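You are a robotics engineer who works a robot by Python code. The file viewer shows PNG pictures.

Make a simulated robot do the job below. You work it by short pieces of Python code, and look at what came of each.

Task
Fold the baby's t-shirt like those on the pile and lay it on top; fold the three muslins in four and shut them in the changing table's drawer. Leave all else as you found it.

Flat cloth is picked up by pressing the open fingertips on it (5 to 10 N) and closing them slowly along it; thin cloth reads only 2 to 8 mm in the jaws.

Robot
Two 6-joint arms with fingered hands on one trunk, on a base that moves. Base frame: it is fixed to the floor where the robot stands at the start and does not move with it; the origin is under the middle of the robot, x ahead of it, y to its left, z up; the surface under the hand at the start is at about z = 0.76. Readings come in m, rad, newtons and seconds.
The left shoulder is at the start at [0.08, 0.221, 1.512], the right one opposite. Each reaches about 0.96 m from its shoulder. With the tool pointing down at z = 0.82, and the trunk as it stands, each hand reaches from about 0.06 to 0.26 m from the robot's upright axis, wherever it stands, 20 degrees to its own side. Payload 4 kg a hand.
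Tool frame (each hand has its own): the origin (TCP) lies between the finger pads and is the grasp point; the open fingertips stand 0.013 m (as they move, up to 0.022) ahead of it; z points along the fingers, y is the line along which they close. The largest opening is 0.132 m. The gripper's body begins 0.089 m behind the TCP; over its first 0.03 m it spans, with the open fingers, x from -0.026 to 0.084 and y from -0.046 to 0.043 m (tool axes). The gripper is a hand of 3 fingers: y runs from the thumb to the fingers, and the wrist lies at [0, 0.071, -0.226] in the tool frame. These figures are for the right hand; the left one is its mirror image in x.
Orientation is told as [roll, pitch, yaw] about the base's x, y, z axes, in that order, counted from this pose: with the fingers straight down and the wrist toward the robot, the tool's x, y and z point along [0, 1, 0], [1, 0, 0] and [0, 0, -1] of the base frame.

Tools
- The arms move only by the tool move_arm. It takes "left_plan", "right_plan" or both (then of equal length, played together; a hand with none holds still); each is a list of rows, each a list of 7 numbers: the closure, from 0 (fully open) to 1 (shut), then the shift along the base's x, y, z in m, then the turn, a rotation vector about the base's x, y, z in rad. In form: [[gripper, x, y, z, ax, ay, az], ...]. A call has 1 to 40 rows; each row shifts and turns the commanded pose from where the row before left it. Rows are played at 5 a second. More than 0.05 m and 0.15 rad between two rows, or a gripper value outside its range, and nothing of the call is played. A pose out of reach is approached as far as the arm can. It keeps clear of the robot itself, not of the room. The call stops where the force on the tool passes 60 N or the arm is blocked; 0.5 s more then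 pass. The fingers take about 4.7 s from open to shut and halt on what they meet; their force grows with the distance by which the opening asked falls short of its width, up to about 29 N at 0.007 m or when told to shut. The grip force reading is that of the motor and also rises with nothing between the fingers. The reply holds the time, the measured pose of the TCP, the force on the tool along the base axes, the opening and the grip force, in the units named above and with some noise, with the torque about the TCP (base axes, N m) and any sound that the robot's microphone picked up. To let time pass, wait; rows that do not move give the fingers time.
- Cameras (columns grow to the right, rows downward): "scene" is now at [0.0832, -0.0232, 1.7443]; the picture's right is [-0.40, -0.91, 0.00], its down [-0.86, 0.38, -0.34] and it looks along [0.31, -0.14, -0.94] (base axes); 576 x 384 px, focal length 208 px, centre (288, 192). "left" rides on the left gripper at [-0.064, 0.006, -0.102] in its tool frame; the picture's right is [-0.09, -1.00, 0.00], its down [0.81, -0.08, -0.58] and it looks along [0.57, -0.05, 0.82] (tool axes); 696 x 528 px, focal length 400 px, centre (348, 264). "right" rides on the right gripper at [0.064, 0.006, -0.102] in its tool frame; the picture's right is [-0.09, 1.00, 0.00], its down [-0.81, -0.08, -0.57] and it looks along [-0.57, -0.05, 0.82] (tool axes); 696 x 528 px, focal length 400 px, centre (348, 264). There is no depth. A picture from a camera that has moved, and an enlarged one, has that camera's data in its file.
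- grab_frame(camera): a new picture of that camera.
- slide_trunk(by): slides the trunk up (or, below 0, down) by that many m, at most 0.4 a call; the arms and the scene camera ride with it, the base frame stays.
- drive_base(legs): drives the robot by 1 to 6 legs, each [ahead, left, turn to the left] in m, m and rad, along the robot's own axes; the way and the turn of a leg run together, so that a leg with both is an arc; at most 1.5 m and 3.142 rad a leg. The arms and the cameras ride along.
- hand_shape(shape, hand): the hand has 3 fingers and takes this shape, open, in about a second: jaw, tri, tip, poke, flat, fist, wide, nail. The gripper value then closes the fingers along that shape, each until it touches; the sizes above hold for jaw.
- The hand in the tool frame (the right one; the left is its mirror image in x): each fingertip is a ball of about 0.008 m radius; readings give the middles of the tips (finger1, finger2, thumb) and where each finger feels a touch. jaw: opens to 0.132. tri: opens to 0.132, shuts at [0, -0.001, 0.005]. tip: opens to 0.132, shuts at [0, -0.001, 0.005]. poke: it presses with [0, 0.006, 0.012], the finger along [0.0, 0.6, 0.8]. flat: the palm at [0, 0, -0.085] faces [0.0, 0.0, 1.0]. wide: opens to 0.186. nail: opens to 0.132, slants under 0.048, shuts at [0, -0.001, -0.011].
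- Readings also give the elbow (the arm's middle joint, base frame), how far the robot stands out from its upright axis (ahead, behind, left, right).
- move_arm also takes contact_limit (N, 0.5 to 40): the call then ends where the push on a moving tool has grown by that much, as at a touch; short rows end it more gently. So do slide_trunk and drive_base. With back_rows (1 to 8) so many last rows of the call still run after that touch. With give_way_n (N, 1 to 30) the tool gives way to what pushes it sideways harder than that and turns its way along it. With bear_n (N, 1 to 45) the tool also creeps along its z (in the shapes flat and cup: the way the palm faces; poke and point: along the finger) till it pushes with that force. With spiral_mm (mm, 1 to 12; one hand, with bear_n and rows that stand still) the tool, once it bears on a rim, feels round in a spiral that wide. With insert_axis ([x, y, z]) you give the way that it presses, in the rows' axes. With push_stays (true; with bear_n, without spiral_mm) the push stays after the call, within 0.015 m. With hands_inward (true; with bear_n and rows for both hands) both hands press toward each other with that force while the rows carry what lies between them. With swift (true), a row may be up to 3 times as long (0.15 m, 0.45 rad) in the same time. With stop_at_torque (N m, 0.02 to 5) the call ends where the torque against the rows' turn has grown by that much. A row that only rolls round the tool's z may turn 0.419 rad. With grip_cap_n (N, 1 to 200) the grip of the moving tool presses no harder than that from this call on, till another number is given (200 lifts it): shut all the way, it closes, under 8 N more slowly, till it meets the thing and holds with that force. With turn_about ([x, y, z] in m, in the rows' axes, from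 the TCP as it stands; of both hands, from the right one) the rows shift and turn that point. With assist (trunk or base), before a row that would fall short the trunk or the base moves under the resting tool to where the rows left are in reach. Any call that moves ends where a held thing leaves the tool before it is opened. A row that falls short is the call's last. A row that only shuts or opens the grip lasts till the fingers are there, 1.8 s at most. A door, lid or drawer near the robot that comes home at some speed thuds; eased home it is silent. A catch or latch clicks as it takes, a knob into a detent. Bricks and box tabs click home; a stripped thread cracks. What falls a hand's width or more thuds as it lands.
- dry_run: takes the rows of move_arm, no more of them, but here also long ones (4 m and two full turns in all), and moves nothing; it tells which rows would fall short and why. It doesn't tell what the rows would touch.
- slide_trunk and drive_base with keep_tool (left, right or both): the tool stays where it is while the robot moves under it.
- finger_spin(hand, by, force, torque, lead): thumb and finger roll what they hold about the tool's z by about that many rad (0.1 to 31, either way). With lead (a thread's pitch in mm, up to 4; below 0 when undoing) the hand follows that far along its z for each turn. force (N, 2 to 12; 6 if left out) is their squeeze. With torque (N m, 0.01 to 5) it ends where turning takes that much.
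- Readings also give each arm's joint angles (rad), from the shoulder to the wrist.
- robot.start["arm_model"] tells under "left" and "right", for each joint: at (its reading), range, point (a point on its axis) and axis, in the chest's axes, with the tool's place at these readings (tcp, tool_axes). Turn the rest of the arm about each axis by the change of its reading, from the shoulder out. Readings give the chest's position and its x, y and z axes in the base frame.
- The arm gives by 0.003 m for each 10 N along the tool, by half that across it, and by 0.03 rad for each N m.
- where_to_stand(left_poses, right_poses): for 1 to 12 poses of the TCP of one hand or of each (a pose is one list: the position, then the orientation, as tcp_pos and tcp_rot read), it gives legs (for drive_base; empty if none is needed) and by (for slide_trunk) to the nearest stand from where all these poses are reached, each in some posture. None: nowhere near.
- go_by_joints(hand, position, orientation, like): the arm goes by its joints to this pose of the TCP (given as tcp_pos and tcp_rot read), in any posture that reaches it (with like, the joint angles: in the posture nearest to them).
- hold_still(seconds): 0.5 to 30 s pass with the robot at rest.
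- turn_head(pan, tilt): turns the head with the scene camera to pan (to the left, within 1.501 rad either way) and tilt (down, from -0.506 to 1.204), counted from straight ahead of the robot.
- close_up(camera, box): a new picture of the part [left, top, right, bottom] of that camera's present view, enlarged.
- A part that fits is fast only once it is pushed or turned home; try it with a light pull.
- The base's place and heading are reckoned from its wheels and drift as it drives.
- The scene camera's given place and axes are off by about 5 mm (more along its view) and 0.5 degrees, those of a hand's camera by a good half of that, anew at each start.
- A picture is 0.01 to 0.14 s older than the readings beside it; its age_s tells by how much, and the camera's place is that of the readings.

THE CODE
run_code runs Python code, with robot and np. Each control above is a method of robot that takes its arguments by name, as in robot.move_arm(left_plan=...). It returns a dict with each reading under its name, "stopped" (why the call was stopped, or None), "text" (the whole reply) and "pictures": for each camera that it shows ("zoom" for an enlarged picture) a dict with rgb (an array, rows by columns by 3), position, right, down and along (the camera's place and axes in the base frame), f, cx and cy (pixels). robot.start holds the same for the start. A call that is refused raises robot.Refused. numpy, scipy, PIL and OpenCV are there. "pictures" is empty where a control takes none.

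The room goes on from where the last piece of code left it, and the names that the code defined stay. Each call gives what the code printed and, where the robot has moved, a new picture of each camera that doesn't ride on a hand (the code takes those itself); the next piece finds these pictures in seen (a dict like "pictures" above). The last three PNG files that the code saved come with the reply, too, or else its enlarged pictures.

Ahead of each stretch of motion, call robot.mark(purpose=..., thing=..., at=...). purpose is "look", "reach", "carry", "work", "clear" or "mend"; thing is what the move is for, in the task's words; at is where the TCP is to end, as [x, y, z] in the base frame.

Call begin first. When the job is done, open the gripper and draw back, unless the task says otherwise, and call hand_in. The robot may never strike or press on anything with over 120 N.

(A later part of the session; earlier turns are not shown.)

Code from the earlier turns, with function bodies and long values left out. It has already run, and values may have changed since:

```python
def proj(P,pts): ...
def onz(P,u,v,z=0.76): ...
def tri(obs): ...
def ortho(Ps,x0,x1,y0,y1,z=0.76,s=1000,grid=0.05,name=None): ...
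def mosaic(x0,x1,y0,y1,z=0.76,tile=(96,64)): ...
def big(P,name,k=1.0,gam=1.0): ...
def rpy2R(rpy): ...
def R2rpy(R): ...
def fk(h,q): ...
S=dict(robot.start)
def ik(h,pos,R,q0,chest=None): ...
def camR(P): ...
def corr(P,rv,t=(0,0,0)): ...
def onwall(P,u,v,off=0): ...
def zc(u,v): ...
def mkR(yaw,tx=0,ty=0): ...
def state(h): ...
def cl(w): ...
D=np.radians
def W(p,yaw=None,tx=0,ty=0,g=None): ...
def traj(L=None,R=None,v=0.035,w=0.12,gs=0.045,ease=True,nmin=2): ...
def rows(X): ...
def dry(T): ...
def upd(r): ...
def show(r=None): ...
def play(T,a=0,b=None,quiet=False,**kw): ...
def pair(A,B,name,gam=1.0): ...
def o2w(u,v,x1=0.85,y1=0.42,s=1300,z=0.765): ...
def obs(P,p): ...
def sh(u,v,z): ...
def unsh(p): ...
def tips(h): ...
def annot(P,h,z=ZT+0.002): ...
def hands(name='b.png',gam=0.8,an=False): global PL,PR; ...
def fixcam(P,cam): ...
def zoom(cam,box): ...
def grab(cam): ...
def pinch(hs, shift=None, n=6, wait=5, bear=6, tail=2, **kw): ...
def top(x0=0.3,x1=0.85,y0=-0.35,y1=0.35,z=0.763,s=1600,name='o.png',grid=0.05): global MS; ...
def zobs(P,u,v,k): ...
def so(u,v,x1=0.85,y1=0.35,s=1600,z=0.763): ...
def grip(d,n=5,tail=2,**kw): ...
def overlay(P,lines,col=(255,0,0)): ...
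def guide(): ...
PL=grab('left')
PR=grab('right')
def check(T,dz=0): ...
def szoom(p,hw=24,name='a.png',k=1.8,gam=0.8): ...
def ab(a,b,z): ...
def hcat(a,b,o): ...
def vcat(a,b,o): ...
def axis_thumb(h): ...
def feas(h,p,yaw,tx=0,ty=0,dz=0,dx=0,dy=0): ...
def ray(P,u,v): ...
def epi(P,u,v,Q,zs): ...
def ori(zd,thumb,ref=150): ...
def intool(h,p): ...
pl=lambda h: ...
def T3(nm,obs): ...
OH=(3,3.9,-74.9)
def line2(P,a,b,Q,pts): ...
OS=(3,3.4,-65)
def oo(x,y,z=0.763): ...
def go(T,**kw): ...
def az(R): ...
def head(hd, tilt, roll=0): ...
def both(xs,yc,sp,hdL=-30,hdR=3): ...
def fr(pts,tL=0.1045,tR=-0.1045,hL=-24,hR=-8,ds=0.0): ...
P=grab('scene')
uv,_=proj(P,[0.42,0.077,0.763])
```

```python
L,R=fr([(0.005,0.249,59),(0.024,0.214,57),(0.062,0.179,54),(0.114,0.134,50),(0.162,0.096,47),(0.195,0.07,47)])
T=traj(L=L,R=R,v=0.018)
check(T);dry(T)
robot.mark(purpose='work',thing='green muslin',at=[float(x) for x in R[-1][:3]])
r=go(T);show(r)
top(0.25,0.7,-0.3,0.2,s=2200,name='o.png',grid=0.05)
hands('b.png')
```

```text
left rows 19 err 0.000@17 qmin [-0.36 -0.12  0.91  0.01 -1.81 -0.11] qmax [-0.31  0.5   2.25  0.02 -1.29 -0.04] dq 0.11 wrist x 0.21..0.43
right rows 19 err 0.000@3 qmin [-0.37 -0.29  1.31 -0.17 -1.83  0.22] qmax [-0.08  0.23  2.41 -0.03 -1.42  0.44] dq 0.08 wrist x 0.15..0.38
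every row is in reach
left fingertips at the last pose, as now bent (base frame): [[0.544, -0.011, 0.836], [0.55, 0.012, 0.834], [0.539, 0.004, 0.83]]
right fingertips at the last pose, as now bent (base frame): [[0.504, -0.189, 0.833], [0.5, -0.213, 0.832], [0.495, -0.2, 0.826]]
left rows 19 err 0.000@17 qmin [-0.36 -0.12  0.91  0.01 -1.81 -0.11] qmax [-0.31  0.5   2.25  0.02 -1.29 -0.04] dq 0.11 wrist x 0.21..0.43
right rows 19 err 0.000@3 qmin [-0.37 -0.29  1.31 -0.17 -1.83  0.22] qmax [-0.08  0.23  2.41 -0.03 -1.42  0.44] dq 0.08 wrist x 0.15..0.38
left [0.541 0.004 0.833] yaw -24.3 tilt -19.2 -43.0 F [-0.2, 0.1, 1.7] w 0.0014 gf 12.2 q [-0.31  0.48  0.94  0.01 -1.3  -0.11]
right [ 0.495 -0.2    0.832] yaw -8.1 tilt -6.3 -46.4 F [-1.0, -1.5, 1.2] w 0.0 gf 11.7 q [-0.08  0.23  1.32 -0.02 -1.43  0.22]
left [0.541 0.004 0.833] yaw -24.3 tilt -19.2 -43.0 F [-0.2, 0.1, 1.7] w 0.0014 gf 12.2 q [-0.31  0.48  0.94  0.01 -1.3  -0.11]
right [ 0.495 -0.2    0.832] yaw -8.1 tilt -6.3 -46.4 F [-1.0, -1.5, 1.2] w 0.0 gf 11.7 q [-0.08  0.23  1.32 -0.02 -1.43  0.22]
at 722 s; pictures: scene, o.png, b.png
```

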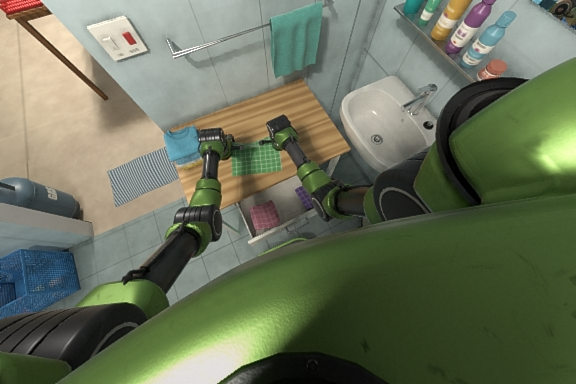

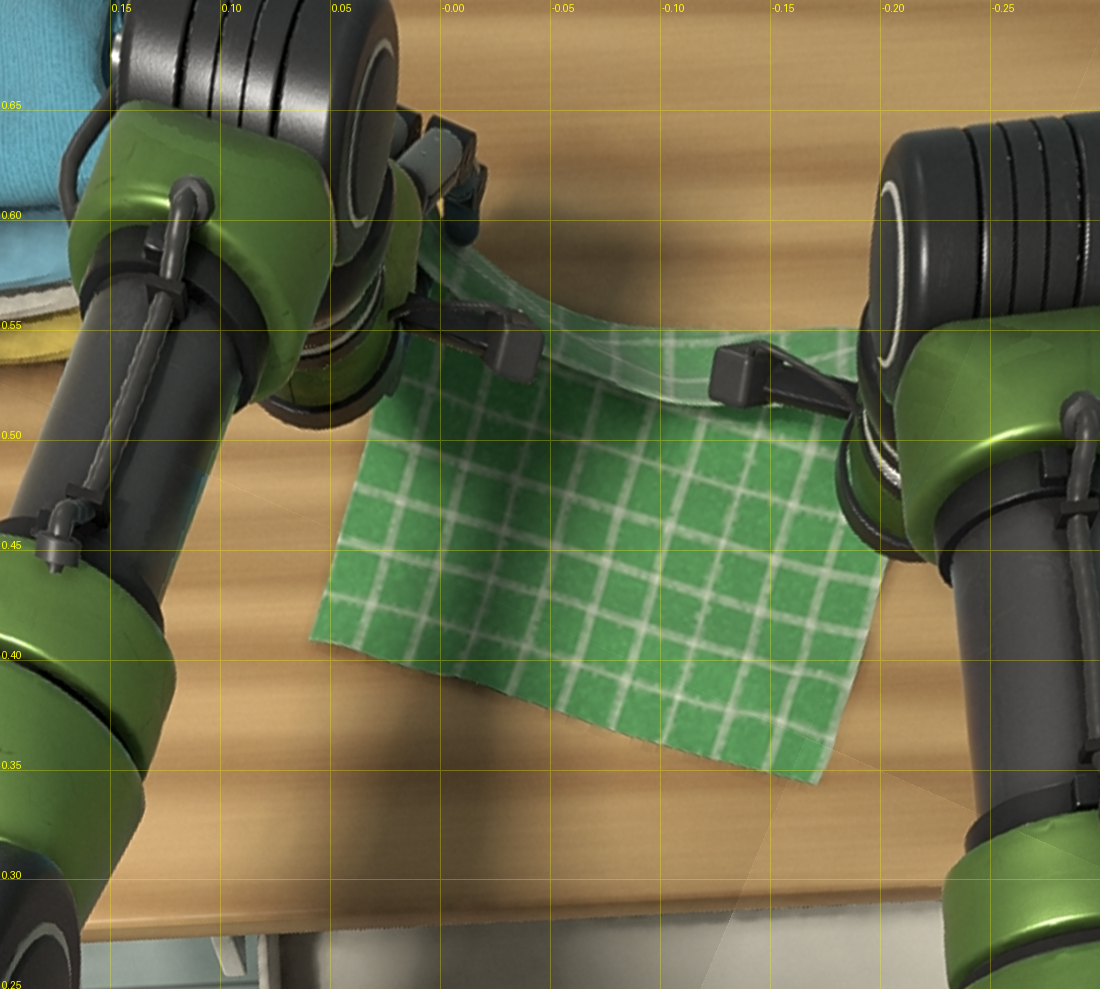

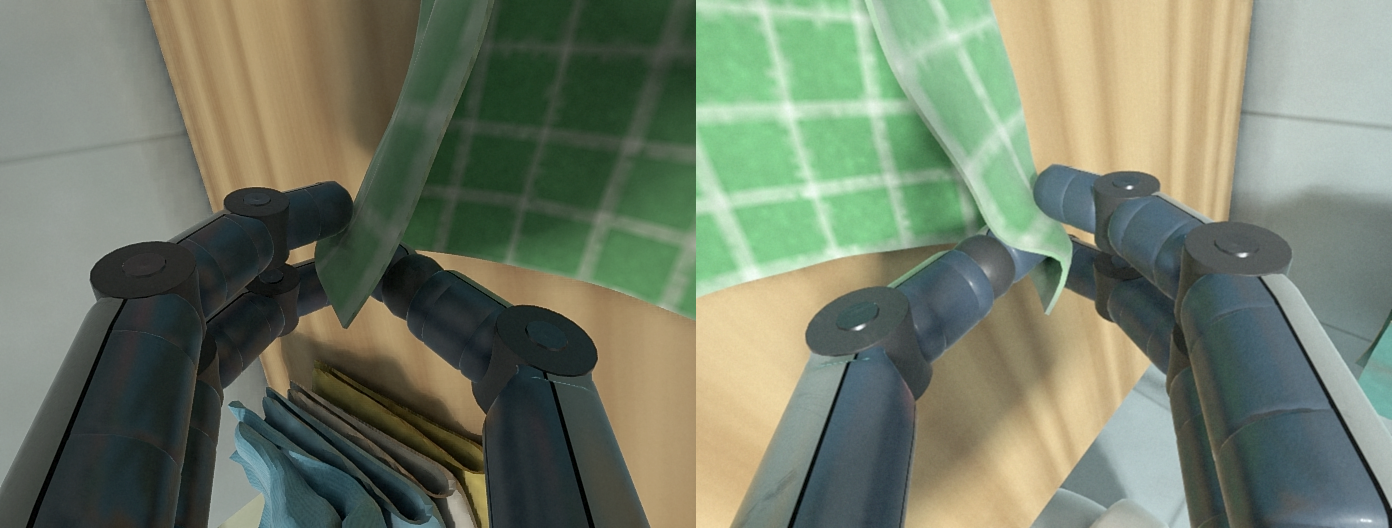

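```python
cL=np.array([0.409,0.059]);cR=np.array([0.344,-0.171])
M=(cL+cR)/2;e2=(cL-cR)/np.linalg.norm(cL-cR);e1=np.array([e2[1],-e2[0]])
print(M,e1,np.degrees(np.arctan2(e1[1],e1[0])))
for h in ('left','right'):
    p=state(h)[:2]-M;print(h,p@e1,p@e2)
L,R=fr([(0.115,0.061,49),(0.075,0.046,52),(0.04,0.029,55)],tL=0.104,tR=-0.1055,hL=-26,hR=-10)
T=traj(L=L,R=R,v=0.016)
check(T);dry(T)
robot.mark(purpose='work',thing='green muslin',at=[float(x) for x in R[-1][:3]])
r=go(T)
top(0.25,0.6,-0.28,0.15,s=2600,name='o.png',grid=0.05)
hands('b.png')
```

```text
[ 0.376 -0.056] [ 0.962 -0.272] -15.780753309515392
left 0.14244898736038814 0.10229558152725858
right 0.15296117160085262 -0.10661969791035111
left rows 10 err 0.000@0 qmin [-0.31  0.12  0.92  0.01 -1.29 -0.16] qmax [-0.3   0.49  1.28  0.04 -1.14 -0.11] dq 0.05 wrist x 0.31..0.43
right rows 10 err 0.000@0 qmin [-0.24 -0.09  1.31 -0.11 -1.43  0.22] qmax [-0.08  0.23  1.52 -0.02 -1.19  0.44] dq 0.04 wrist x 0.25..0.38
every row is in reach
left fingertips at the last pose, as now bent (base frame): [[0.445, 0.019, 0.796], [0.452, 0.042, 0.794], [0.441, 0.034, 0.788]]
right fingertips at the last pose, as now bent (base frame): [[0.395, -0.158, 0.794], [0.391, -0.181, 0.794], [0.387, -0.168, 0.786]]
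left rows 10 err 0.000@0 qmin [-0.31  0.12  0.92  0.01 -1.29 -0.16] qmax [-0.3   0.49  1.28  0.04 -1.14 -0.11] dq 0.05 wrist x 0.31..0.43
right rows 10 err 0.000@0 qmin [-0.24 -0.09  1.31 -0.11 -1.43  0.22] qmax [-0.08  0.23  1.52 -0.02 -1.19  0.44] dq 0.04 wrist x 0.25..0.38
left [0.444 0.033 0.792] yaw -25.8 tilt -24.0 -49.5 F [0.0, -0.1, 2.3] w 0.0014 gf 12.1 q [-0.3   0.12  1.28  0.04 -1.14 -0.16]
right [ 0.387 -0.168  0.792] yaw -10.2 tilt -9.9 -54.1 F [0.0, -2.2, 1.1] w 0.0 gf 11.8 q [-0.24 -0.09  1.53 -0.12 -1.19  0.45]
at 724 s; pictures: scene, o.png, b.png
```

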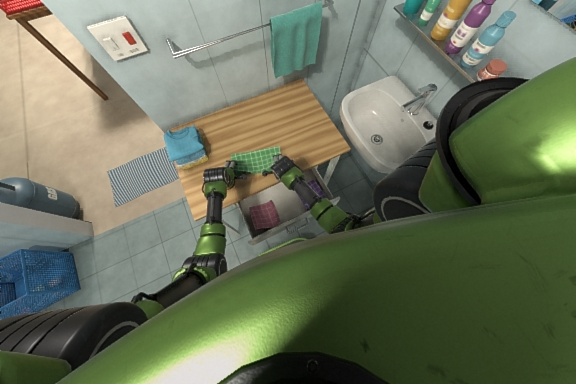

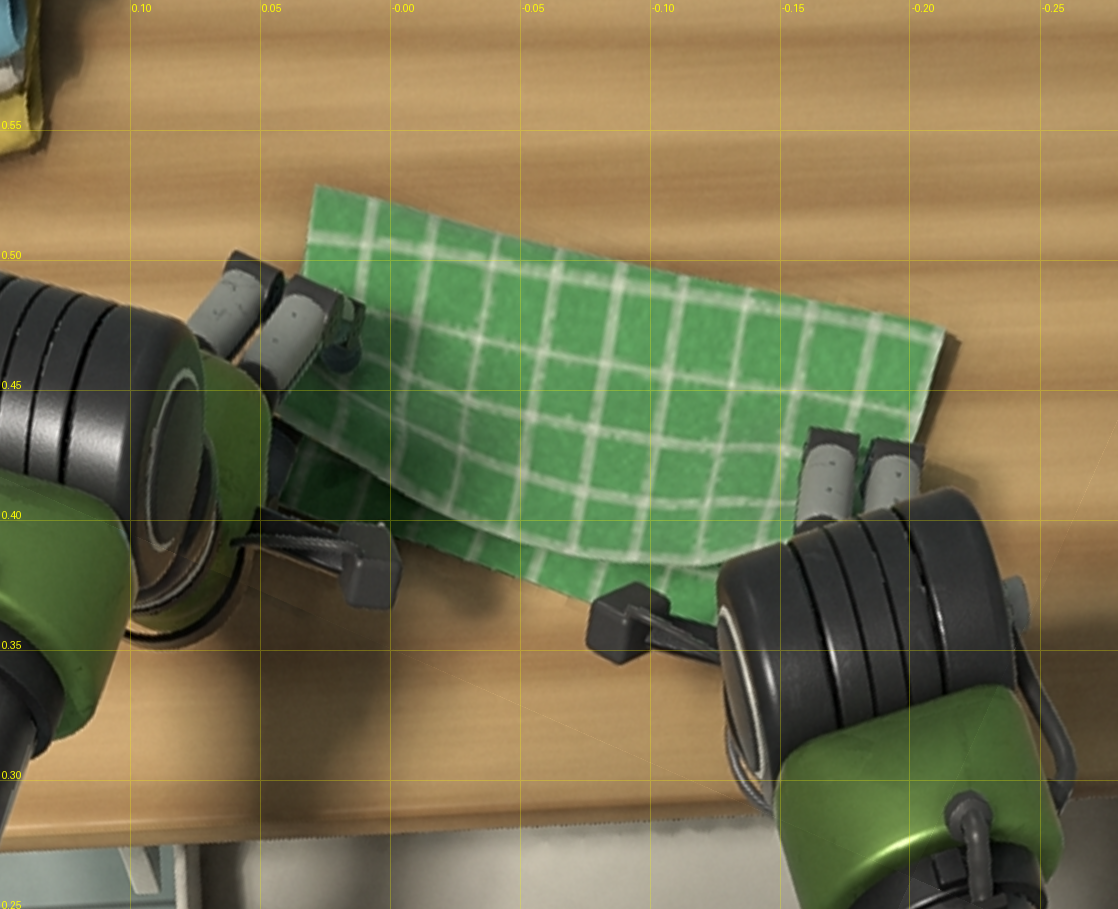

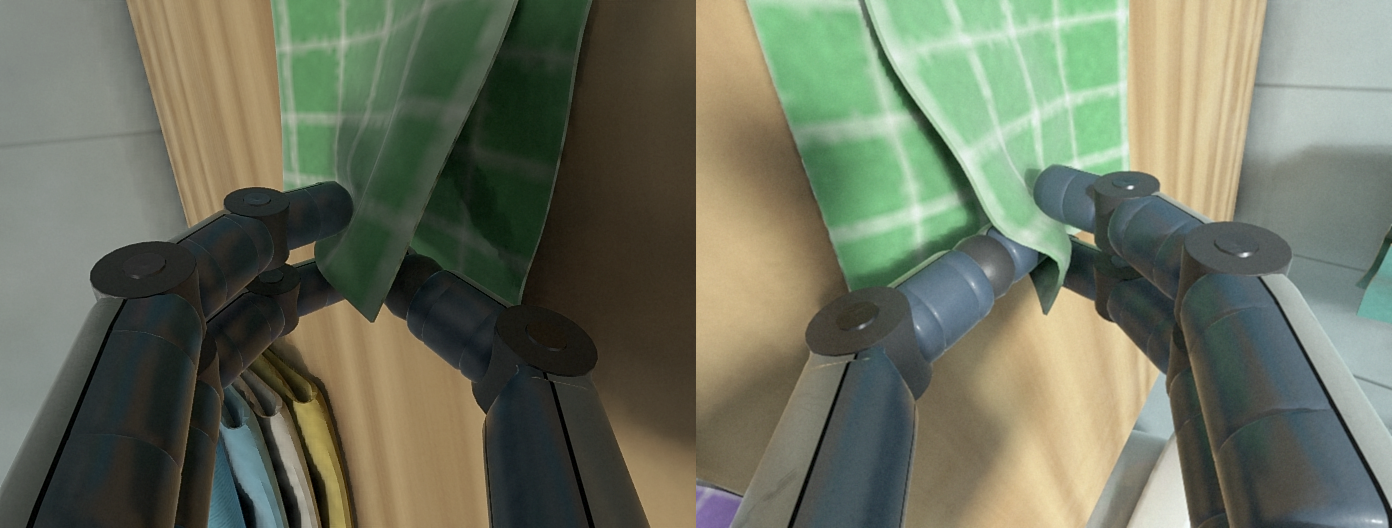

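```python
L,R=fr([(0.0265,0.026,55)],tL=0.117,tR=-0.099,hL=-26,hR=-10,ds=0.0045)
T=traj(L=L,R=R,v=0.008)
robot.mark(purpose='work',thing='green muslin',at=[float(x) for x in R[-1][:3]])
r=go(T)
top(0.25,0.6,-0.28,0.15,z=0.768,s=2600,name='o.png',grid=0.05)
hands('b.png')
```

```text
left rows 5 err 0.000@2 qmin [-0.3   0.1   1.28  0.04 -1.14 -0.2 ] qmax [-0.27  0.12  1.3   0.05 -1.14 -0.16] dq 0.01 wrist x 0.31..0.31
right rows 5 err 0.000@4 qmin [-0.28 -0.12  1.52 -0.12 -1.19  0.45] qmax [-0.24 -0.09  1.54 -0.12 -1.19  0.49] dq 0.01 wrist x 0.23..0.25
left [0.438 0.048 0.789] yaw -25.8 tilt -24.0 -49.4 F [-0.2, -0.5, 2.0] w 0.0014 gf 11.9 q [-0.27  0.09  1.31  0.05 -1.14 -0.2 ]
right [ 0.37  -0.157  0.789] yaw -9.9 tilt -9.1 -54.4 F [-0.3, -2.6, 1.3] w 0.0 gf 12.3 q [-0.28 -0.13  1.55 -0.12 -1.18  0.48]
at 726 s; pictures: scene, o.png, b.png
```

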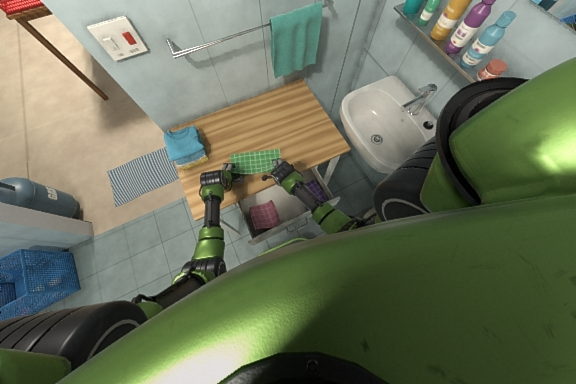

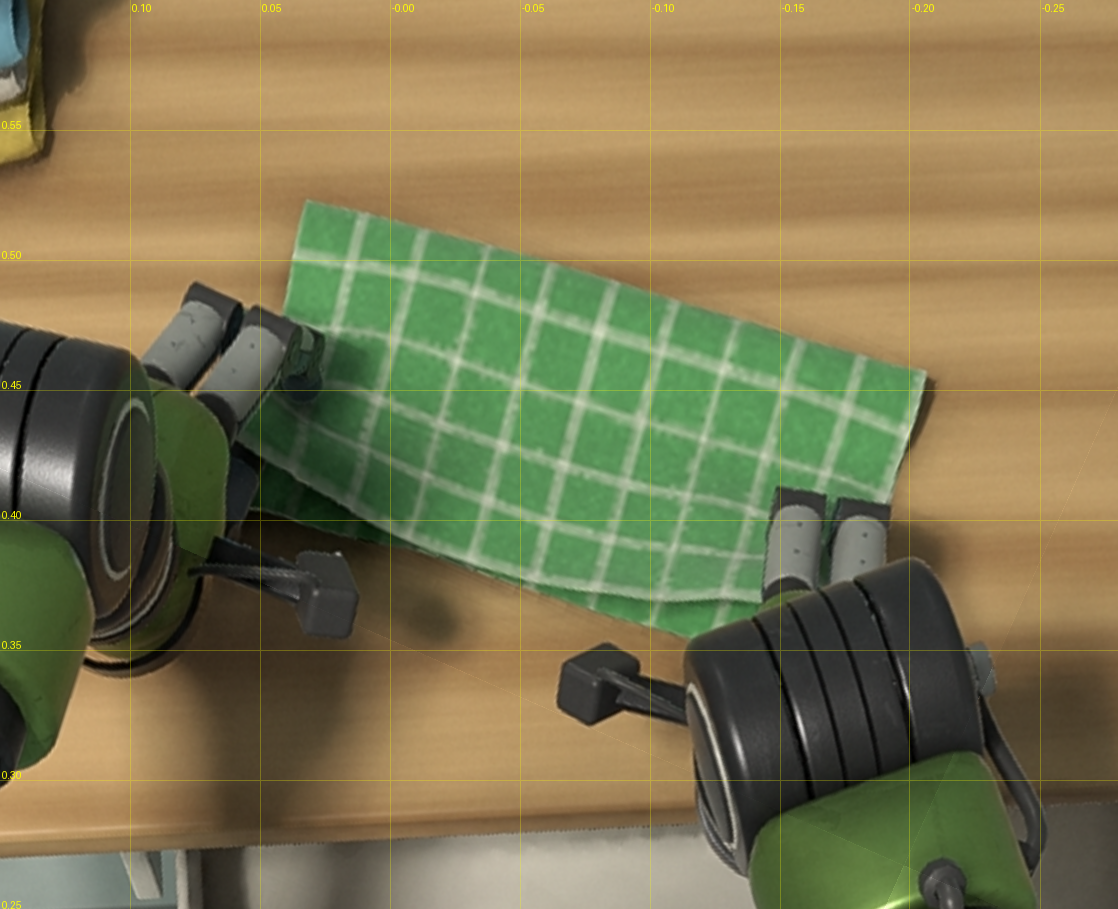

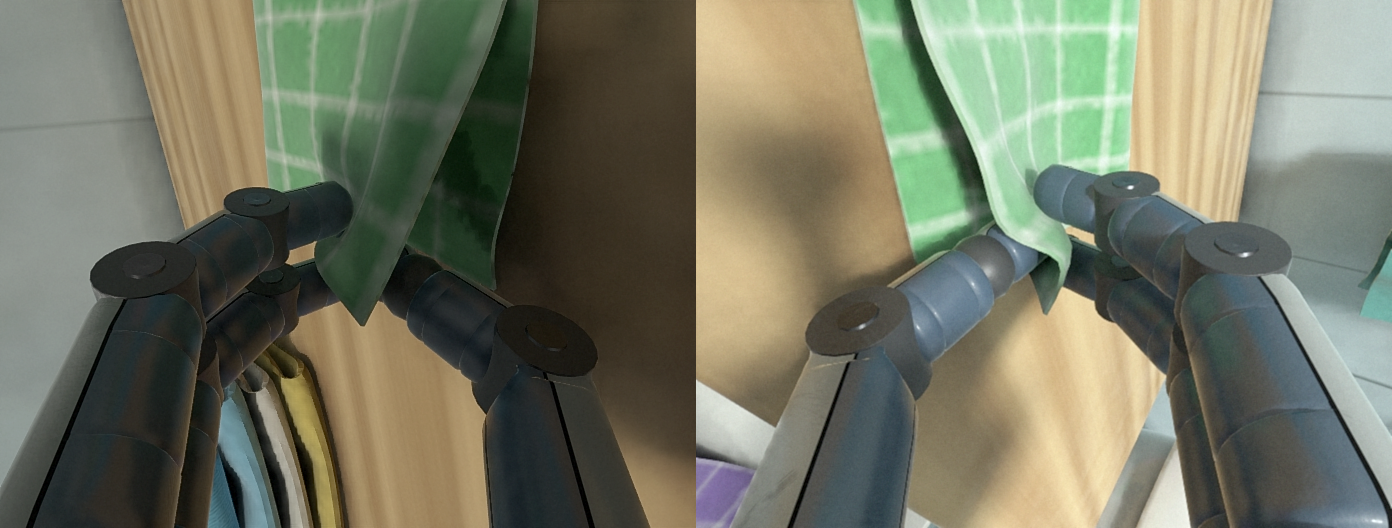

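```python
def rel(h,hd,sg):
    p=state(h)[:3];o=head(hd,55,0)
    def P_(ds,dt,dz): return (*(p[:2]+ds*e1+sg*dt*e2),p[2]+dz)
    return [W(P_(0,0.001,0.004),*o,g=cl(0.018)),W(P_(-0.016,0.012,0.004),*o,g=cl(0.02)),W(P_(-0.045,0.034,0.008),*o,g=cl(0.022))]
L=rel('left',-26,1);R=rel('right',-10,-1)
T=traj(L=L,R=R,v=0.009,gs=0.03)
robot.mark(purpose='clear',thing='green muslin',at=[float(x) for x in R[-1][:3]])
r=go(T)
top(0.25,0.6,-0.28,0.15,z=0.765,s=2600,name='o.png',grid=0.05)
hands('b.png')
```

```text
left rows 13 err 0.000@0 qmin [-0.27 -0.03  1.3   0.05 -1.19 -0.3 ] qmax [-0.17  0.1   1.47  0.08 -1.14 -0.2 ] dq 0.03 wrist x 0.27..0.31
right rows 13 err 0.000@13 qmin [-0.28 -0.27  1.55 -0.12 -1.2   0.47] qmax [-0.27 -0.13  1.7  -0.12 -1.18  0.48] dq 0.03 wrist x 0.18..0.23
left [0.404 0.093 0.797] yaw -25.8 tilt -24.0 -49.4 F [-0.2, -0.2, 2.4] w 0.0197 gf 0.1 q [-0.17 -0.03  1.48  0.08 -1.19 -0.3 ]
right [ 0.318 -0.178  0.797] yaw -10.1 tilt -9.8 -54.0 F [-0.1, -2.4, 1.3] w 0.0206 gf 0.0 q [-0.27 -0.28  1.71 -0.12 -1.2   0.48]
at 729 s; pictures: scene, o.png, b.png
```

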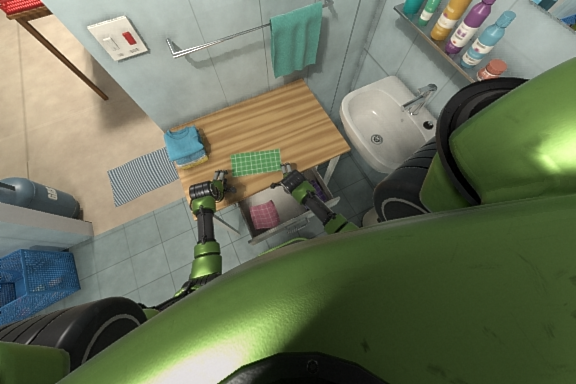

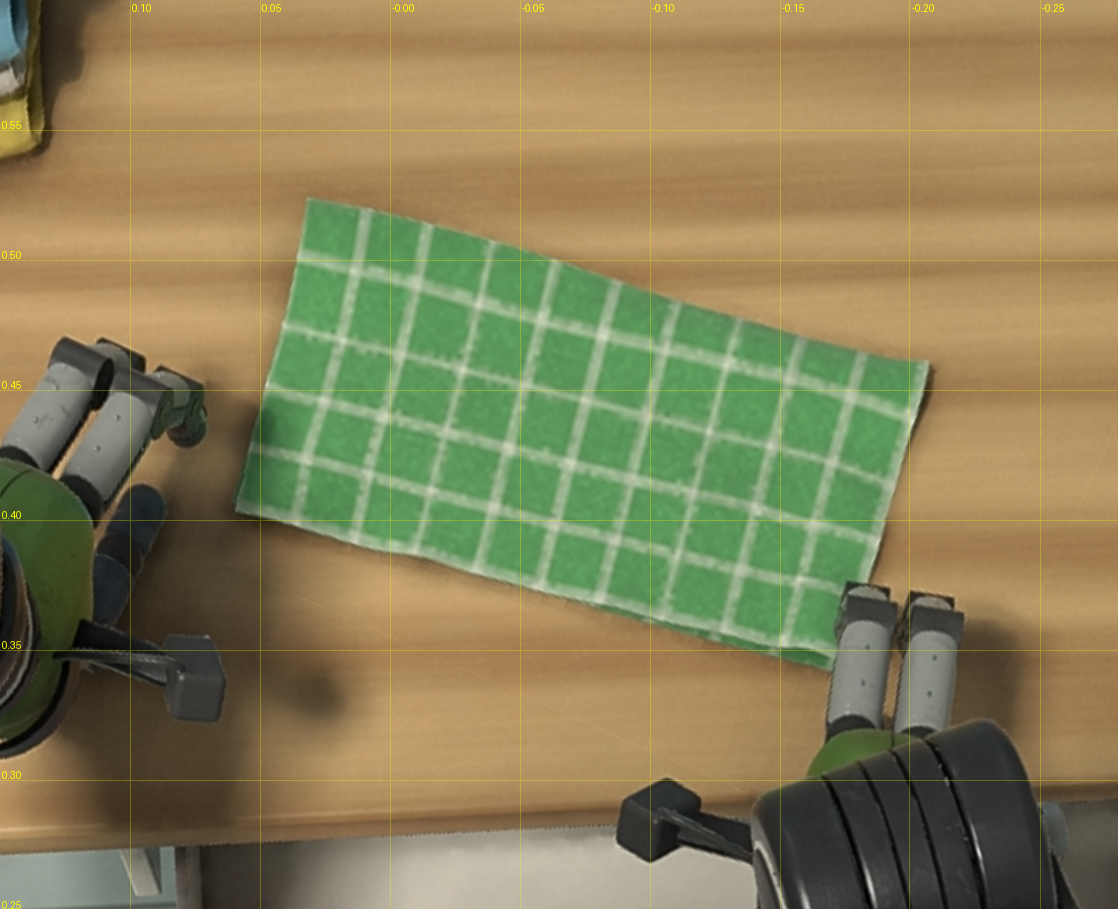

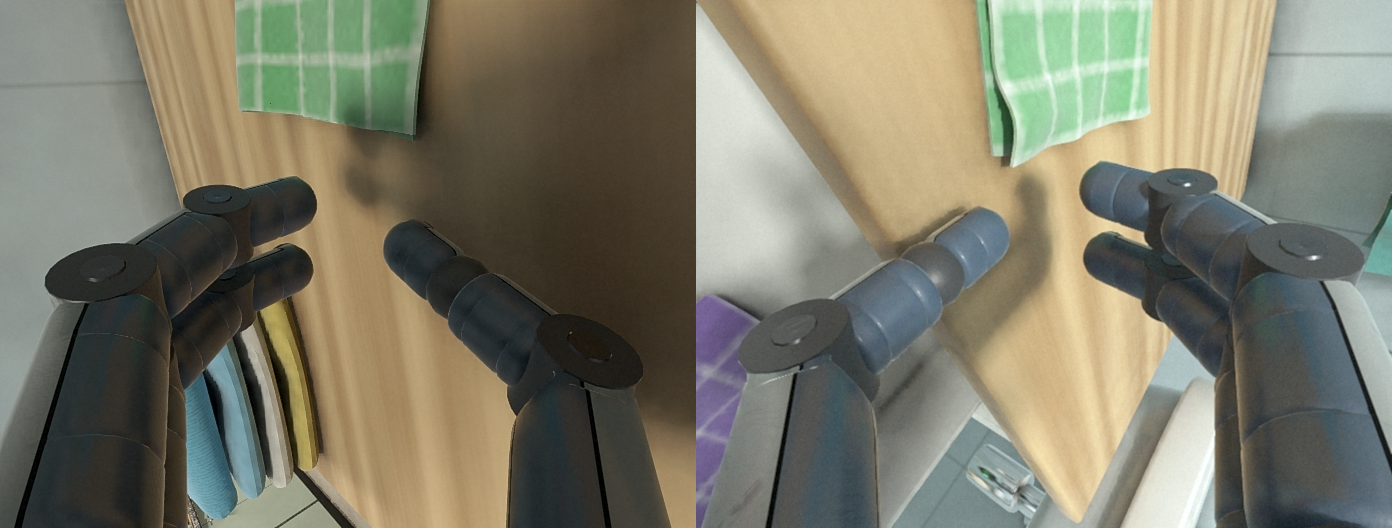

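```python
C=np.array([[0.404,0.059],[0.524,0.031],[0.461,-0.208],[0.343,-0.172]])
c0=C.mean(0);ax=(C[0]+C[1]-C[2]-C[3])/2;a0=np.degrees(np.arctan2(ax[1],ax[0]));print(c0,a0,np.linalg.norm(ax))
for yw,p in ((-131,(0.44,-0.043)),(-167,(0.42,-0.07)),(-203,(0.405,-0.107)),(49,(0.44,-0.043)),(13,(0.42,-0.07)),(-23,(0.405,-0.107)),(-79,(0.44,-0.043)),(-151,(0.405,-0.107)),(-105,(0.44,-0.043)),(-177,(0.405,-0.107))):
    print(yw,feas('left',(*p,0.776),yw),feas('left',(*p,0.81),yw))
print([ (j['range']) for j in robot.start['arm_model']['left']['joints']] if 'joints' in robot.start['arm_model']['left'] else robot.start['arm_model']['left'].keys())
print(OS,OH)
```

```text
[ 0.433 -0.072] 75.22043981988044 0.2430411487793785
-131 (np.float64(0.00023814201573692093), array([-0.58,  0.81,  0.21, -0.81, -1.08, -1.28])) (np.float64(1.7873661699584208e-09), array([-0.58,  0.63,  0.68, -0.73, -1.29, -1.5 ]))
-167 (np.float64(1.78572205777793e-13), array([-0.61,  0.49,  0.81, -0.65, -0.91, -1.99])) (np.float64(3.2126100949771844e-10), array([-0.61,  0.45,  0.98, -0.6 , -1.01, -2.08]))
-203 (np.float64(1.3533277947674753e-10), array([-0.61,  0.44,  0.9 , -0.23, -0.66, -2.8 ])) (np.float64(1.8734927614272056e-09), array([-0.61,  0.4 ,  1.06, -0.2 , -0.78, -2.84]))
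49 (np.float64(0.02306437644029995), array([-0.35,  0.83,  0.21, -2.48,  1.34, -2.19])) (np.float64(0.006943188239743381), array([-0.35,  0.88,  0.21, -2.49,  1.4 , -2.15]))
13 (np.float64(0.040789906545400344), array([-0.45,  0.85,  0.21,  0.41, -1.56,  0.56])) (np.float64(0.025316407176081444), array([-0.45,  0.89,  0.21,  0.41, -1.63,  0.59]))
-23 (np.float64(0.055681484778184645), array([-0.57,  0.87,  0.21,  0.11, -1.66,  0.15])) (np.float64(0.04061751064927566), array([-0.57,  0.91,  0.21,  0.11, -1.73,  0.15]))
-79 (np.float64(0.03896998217413704), array([-0.55,  0.85,  0.21, -0.49, -1.51, -0.68])) (np.float64(0.023388416796087236), array([-0.55,  0.89,  0.21, -0.49, -1.57, -0.7 ]))
-151 (np.float64(2.513486124673412e-10), array([-0.7 ,  0.64,  0.55, -0.76, -1.05, -1.59])) (np.float64(9.178873680459675e-11), array([-0.7 ,  0.56,  0.8 , -0.71, -1.18, -1.71]))
-105 (np.float64(0.021194193163502933), array([-0.58,  0.83,  0.21, -0.68, -1.32, -0.99])) (np.float64(0.005006220258667524), array([-0.58,  0.88,  0.21, -0.67, -1.38, -1.02]))
-177 (np.float64(5.559373331969446e-12), array([-0.67,  0.5 ,  0.8 , -0.61, -0.83, -2.11])) (np.float64(5.568128884654815e-09), array([-0.67,  0.45,  0.97, -0.55, -0.95, -2.2 ]))
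dict_keys(['at', 'range', 'point', 'axis', 'slides', 'tcp', 'tool_axes'])
(3, 3.4, -65) (3, 3.9, -74.9)
at 729 s; pictures: none, as the robot has not moved
```

```python
print(np.array(robot.start['arm_model']['left']['range']).round(2))
for yw in (-135,-140,-145):
    print(yw,feas('left',(0.439,-0.048,0.772),yw),feas('left',(0.40,-0.107,0.772),yw-72.2))
print(S['chest position'])
```

```text
[[-1.87  1.87]
 [-1.15  2.16]
 [ 0.    0.  ]
 [ 0.03  2.57]
 [-2.86  2.86]
 [-2.01  2.01]
 [-3.    3.  ]]
-135 (np.float64(0.0003594498046137082), array([-0.59,  0.81,  0.21, -0.82, -1.04, -1.32])) (np.float64(2.840020723843e-08), array([-0.61,  0.42,  0.91, -0.15, -0.64, -2.92]))
-140 (np.float64(2.9345200043403613e-08), array([-0.59,  0.7 ,  0.43, -0.79, -1.06, -1.48])) (np.float64(0.009631259166935562), array([-0.61,  0.42,  0.9 , -0.11, -0.63, -3.  ]))
-145 (np.float64(1.6128061709715e-11), array([-0.58,  0.65,  0.53, -0.77, -1.03, -1.58])) (np.float64(0.005021643938307522), array([-0.58,  0.42,  0.9 ,  0.1 , -0.63,  3.  ]))
[-0.1609, -0.0014, 1.4417]
at 729 s; pictures: none, as the robot has not moved
```

```python
P0=np.array([0.434,-0.052])
L=[W((0.395,0.065,0.825),-55,-16,-40,g=cl(0.04)),W((0.41,0.0,0.83),-102,-5,-18,g=cl(0.068)),W((0.428,-0.043,0.806),-129,0,-3,g=cl(0.08)),W((*P0,0.787),-134,0,0,g=cl(0.08))]
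R=[W((0.283,-0.165,0.803),-6,-5,-57,g=cl(0.028)),W((0.24,-0.138,0.792),-1,0,-61,g=cl(0.05)),W((0.212,-0.119,0.775),2,2.6,-64,g=cl(0.062)),W((0.205,-0.114,0.768),*OS,g=cl(0.064))]
T=traj(L=L,R=R,v=0.03,w=0.12)
check(T);dry(T)
```

```text
left rows 20 err 0.000@20 qmin [-0.61 -0.03  0.53 -0.77 -1.57 -1.46] qmax [-0.17  0.67  1.55  0.08 -1.19 -0.29] dq 0.16 wrist x 0.27..0.39
right rows 20 err 0.000@1 qmin [-0.72 -0.51  1.68 -0.35 -1.2   0.44] qmax [-0.27 -0.27  1.79 -0.11 -0.85  0.86] dq 0.06 wrist x 0.03..0.18
every row is in reach
left fingertips at the last pose, as now bent (base frame): [[0.412, -0.056, 0.782], [0.429, -0.073, 0.782], [0.447, -0.037, 0.782]]
right fingertips at the last pose, as now bent (base frame): [[0.217, -0.101, 0.783], [0.218, -0.125, 0.784], [0.2, -0.114, 0.749]]
at 729 s; pictures: scene
```

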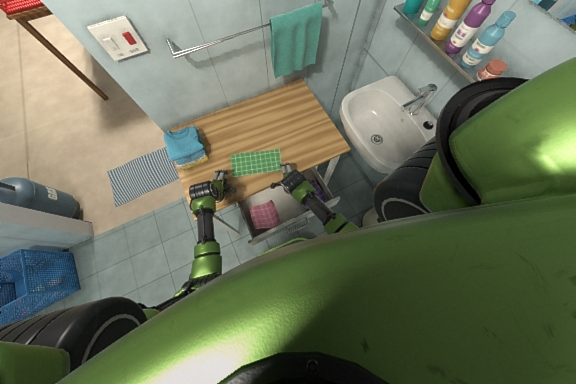

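```python
robot.mark(purpose='reach',thing='green muslin',at=[0.434,-0.052,0.776])
r=go(T)
T=traj(L=[W((*P0,0.770),-134,0,0)],v=0.004,ease=False)
r=go(T,contact_limit=3.5)
print(tips('left').round(4))
top(0.2,0.6,-0.28,0.15,z=0.765,s=2400,name='o.png',grid=0.05)
hands('b.png')
```

```text
left rows 20 err 0.000@20 qmin [-0.61 -0.03  0.53 -0.77 -1.57 -1.46] qmax [-0.17  0.67  1.55  0.08 -1.19 -0.29] dq 0.16 wrist x 0.27..0.39
right rows 20 err 0.000@1 qmin [-0.72 -0.51  1.68 -0.35 -1.2   0.44] qmax [-0.27 -0.27  1.79 -0.11 -0.85  0.86] dq 0.06 wrist x 0.03..0.18
left [ 0.434 -0.052  0.787] yaw -134.4 tilt -0.0 0.2 F [0.6, -0.3, 0.5] w 0.0812 gf 0.1 q [-0.6   0.65  0.57 -0.75 -1.2  -1.46]
right [ 0.204 -0.114  0.768] yaw 3.1 tilt 3.3 -65.0 F [-1.5, -2.8, 1.6] w 0.0629 gf 0.0 q [-0.74 -0.51  1.68 -0.36 -0.85  0.87]
left rows 5 err 0.001@5 qmin [-0.6   0.67  0.21 -0.82 -1.19 -1.46] qmax [-0.6   0.8   0.54 -0.75 -1.05 -1.3 ] dq 0.12 wrist x 0.39..0.39
STOPPED stopped in row 5 (left hand): the force on the tool changed by as much as was asked; the commanded pose now lies on the row's line, as far along as the tool got
left [ 0.434 -0.052  0.776] yaw -134.3 tilt -0.1 0.3 F [0.8, -0.4, 1.5] w 0.08 gf 0.0 q [-0.6   0.7   0.44 -0.77 -1.14 -1.41]
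right [ 0.205 -0.114  0.768] yaw 3.2 tilt 3.5 -65.0 F [-2.0, -2.7, 1.3] w 0.0629 gf 0.0 q [-0.73 -0.51  1.68 -0.36 -0.85  0.87]
[[ 0.391 -0.079  0.772]
 [ 0.409 -0.096  0.771]
 [ 0.468 -0.017  0.772]]
at 735 s; pictures: scene, o.png, b.png
```

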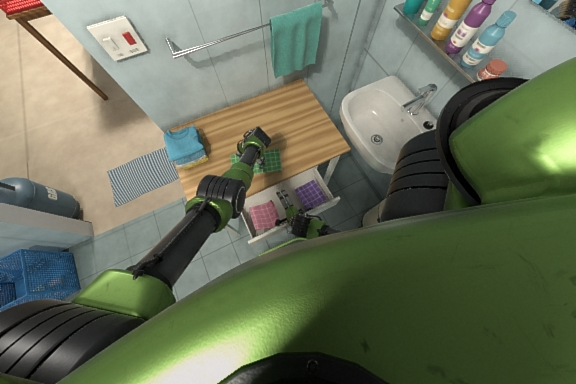

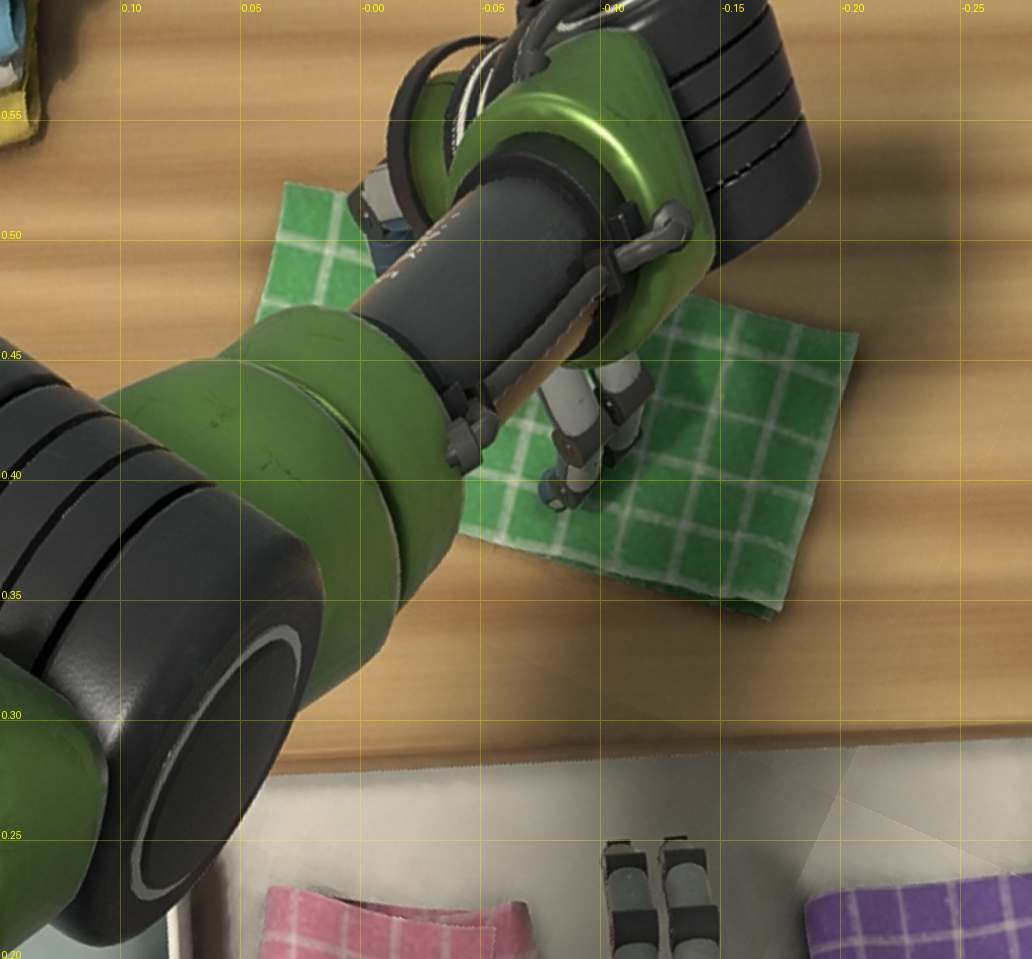

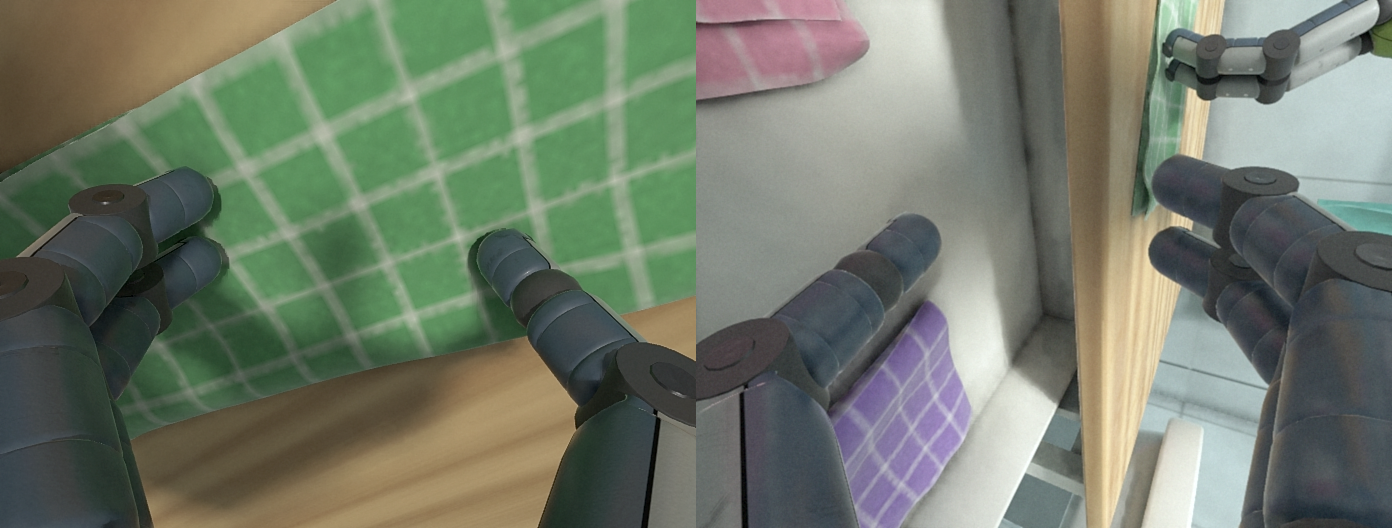

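```python
z=state('left')[2]
L=[W((0.425,-0.078,z),-170,0,0),W((0.395,-0.1033,z),-206.3,0,0)]
T=traj(L=L,v=0.012,w=0.075)
check(T);dry(T)
robot.mark(purpose='work',thing='green muslin',at=[0.395,-0.103,float(z)])
r=go(T,bear_n=4)
print(tips('left').round(4))
top(0.15,0.55,-0.28,0.1,z=0.765,s=2400,name='o.png',grid=0.05)
hands('b.png')
```

```text
left rows 19 err 0.000@18 qmin [-0.61  0.39  0.39 -0.77 -1.12 -2.9 ] qmax [-0.6   0.73  0.97 -0.16 -0.68 -1.39] dq 0.11 wrist x 0.33..0.39
every row is in reach
left fingertips at the last pose, as now bent (base frame): [[0.356, -0.071, 0.771], [0.346, -0.092, 0.771], [0.438, -0.124, 0.772]]
left rows 19 err 0.000@18 qmin [-0.61  0.39  0.39 -0.77 -1.12 -2.9 ] qmax [-0.6   0.73  0.97 -0.16 -0.68 -1.39] dq 0.11 wrist x 0.33..0.39
left [ 0.396 -0.103  0.776] yaw -205.9 tilt 0.2 -0.2 F [2.3, 0.5, 3.9] w 0.0798 gf 0.0 q [-0.61  0.39  0.97 -0.17 -0.68 -2.88]
right [ 0.204 -0.114  0.769] yaw 3.2 tilt 3.5 -65.0 F [-1.9, -2.7, 1.2] w 0.0629 gf 0.1 q [-0.73 -0.51  1.68 -0.36 -0.85  0.87]
[[ 0.357 -0.071  0.771]
 [ 0.347 -0.093  0.771]
 [ 0.441 -0.124  0.772]]
at 739 s; pictures: scene, o.png, b.png
```

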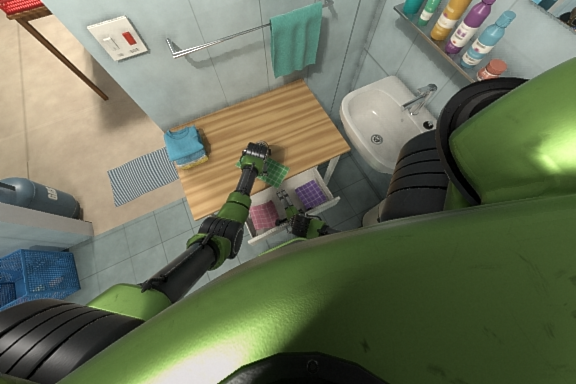

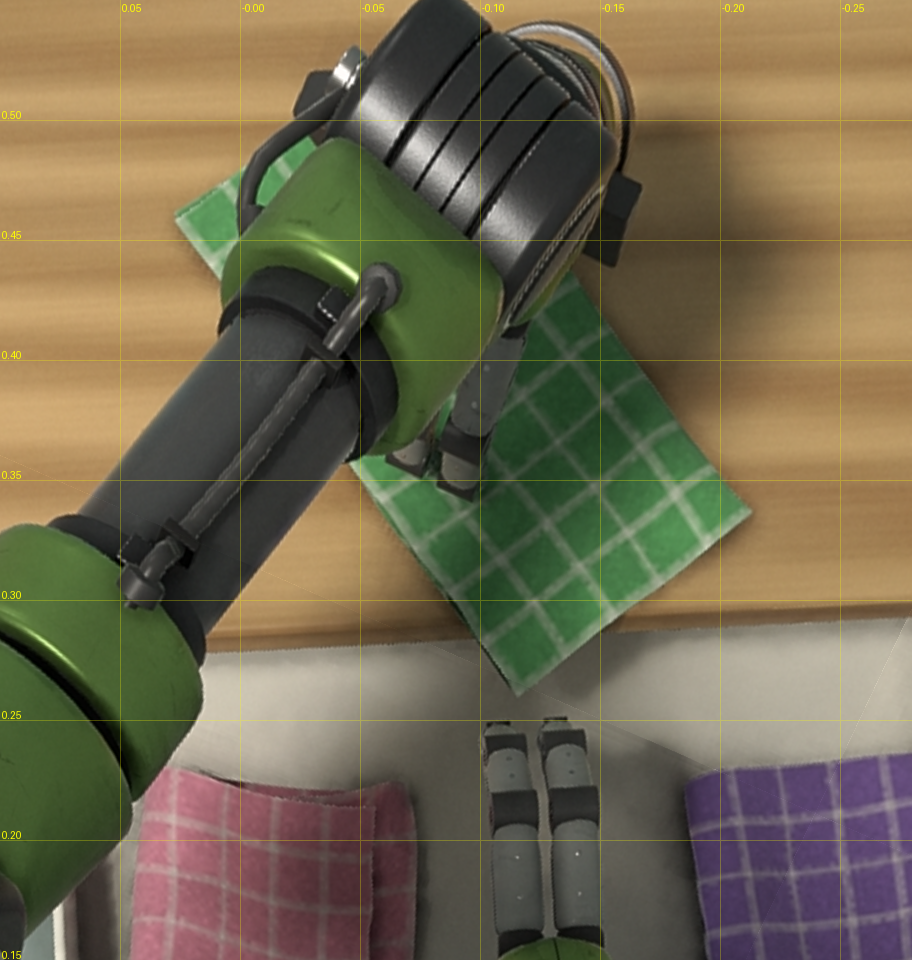

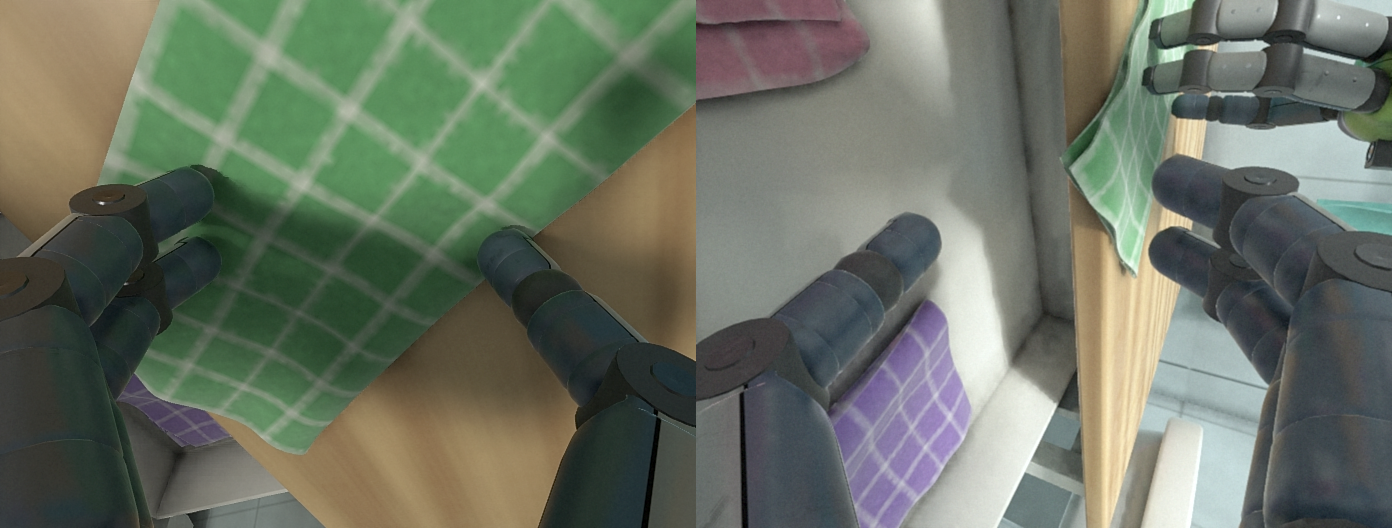

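```python
print(r['text'])
for uv in ((305,452),(135,375),(160,0),(696,105),(100,180)):
    print(uv,onz(PL,*uv,0.765).round(3))
```

```text
clock: 739.3
left_tcp_pos: [0.3957, -0.103, 0.7759]
left_tcp_rot: [-0.004, 0.002, 2.69]
left_force: [2.3, 0.5, 3.9]
left_ft_torque: [0.05, 0.32, -0.07]
left_width: 0.0798
left_grip_force: 0.0
left_shape: jaw
left_fingertips: [[-0.0122, 0.0487, 0.0044], [0.0126, 0.0485, 0.0047], [-0.0006, -0.0495, 0.0037]]
left_joint angles: [-0.613, 0.391, 0.0, 0.972, -0.173, -0.677, -2.883]
left_elbow: [0.064, 0.116, 1.109]
right_tcp_pos: [0.2044, -0.1137, 0.7686]
right_tcp_rot: [-0.005, -1.136, 0.059]
right_force: [-1.9, -2.7, 1.2]
right_ft_torque: [0.19, -0.07, 0.32]
right_width: 0.0629
right_grip_force: 0.1
right_shape: jaw
right_fingertips: [[0.0127, 0.0388, 0.006], [-0.0119, 0.0406, 0.005], [0.0003, -0.0403, 0.0048]]
right_joint angles: [-0.733, -0.511, 0.0, 1.681, -0.363, -0.853, 0.873]
right_elbow: [-0.194, -0.323, 1.096]
left joints allow a turn about the tool's z of: [0.0, -1.222]
trunk travel left (down, up): [-0.694, 0.146]
robot x, y, heading: [-0.1627, -0.0012, -0.007]
stands out: [0.63, 0.29, 0.32, 0.4]
chest position: [-0.161, -0.0018, 1.4417]
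chest axes: [[1.0, -0.0032, -0.0005], [0.0032, 1.0, 0.0003], [0.0005, -0.0003, 1.0]]
head pan, tilt: [-0.415, 1.223]
(305, 452) [ 0.33  -0.214  0.765]
(135, 375) [ 0.287 -0.135  0.765]
(160, 0) [ 0.377 -0.028  0.765]
(696, 105) [ 0.496 -0.098  0.765]
(100, 180) [ 0.333 -0.059  0.765]
at 739 s; pictures: none, as the robot has not moved
```

```python
def lean(yaw,a=1.2):
    ph=D(yaw+180);return yaw,-a*np.sin(ph),a*np.cos(ph)
L=[W((0.397,-0.101,0.785),*lean(-203,0.3)),W((0.403,-0.090,0.787),*lean(-172,1.0)),W((0.4047,-0.087,0.782),*lean(-165))]
T=traj(L=L,v=0.012,w=0.12)
robot.mark(purpose='mend',thing='green muslin',at=[0.405,-0.087,0.776])
r=go(T)
F0=np.array(S['left_force']);T0=np.array(S['left_ft_torque'])
T=traj(L=[W((0.4047,-0.087,0.771),*lean(-165))],v=0.003,ease=False)
r=go(T,contact_limit=4)
print(tips('left').round(4),np.array(S['left_force'])-F0,np.array(S['left_ft_torque'])-T0)
hands('b.png')
```

```text
left rows 9 err 0.000@8 qmin [-0.65  0.39  0.83 -0.64 -0.98 -2.88] qmax [-0.61  0.49  0.99 -0.17 -0.67 -1.95] dq 0.16 wrist x 0.33..0.34
left [ 0.404 -0.087  0.78 ] yaw -165.2 tilt -0.7 1.2 F [1.0, -0.5, 0.4] w 0.08 gf 0.0 q [-0.65  0.48  0.86 -0.64 -0.97 -1.96]
right [ 0.204 -0.114  0.768] yaw 3.2 tilt 3.5 -65.0 F [-2.0, -2.4, 1.3] w 0.0629 gf 0.0 q [-0.73 -0.51  1.68 -0.36 -0.85  0.87]
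left rows 4 err 0.000@0 qmin [-0.65  0.48  0.77 -0.66 -0.97 -1.96] qmax [-0.65  0.51  0.84 -0.64 -0.94 -1.92] dq 0.02 wrist x 0.34..0.34
STOPPED stopped in row 4 (left hand): the force on the tool changed by as much as was asked; the commanded pose now lies on the row's line, as far along as the tool got
left [ 0.405 -0.087  0.776] yaw -165.2 tilt -0.2 0.7 F [0.5, 0.5, 3.2] w 0.0812 gf 0.1 q [-0.65  0.49  0.82 -0.66 -0.96 -1.93]
right [ 0.204 -0.114  0.768] yaw 3.2 tilt 3.5 -65.0 F [-1.9, -2.7, 1.3] w 0.0629 gf 0.1 q [-0.73 -0.51  1.68 -0.36 -0.85  0.87]
[[ 0.355 -0.087  0.771]
 [ 0.361 -0.112  0.771]
 [ 0.452 -0.075  0.77 ]] [-0.5  1.   2.8] [-0.09 -0.12 -0.01]
at 743 s; pictures: scene, b.png
```

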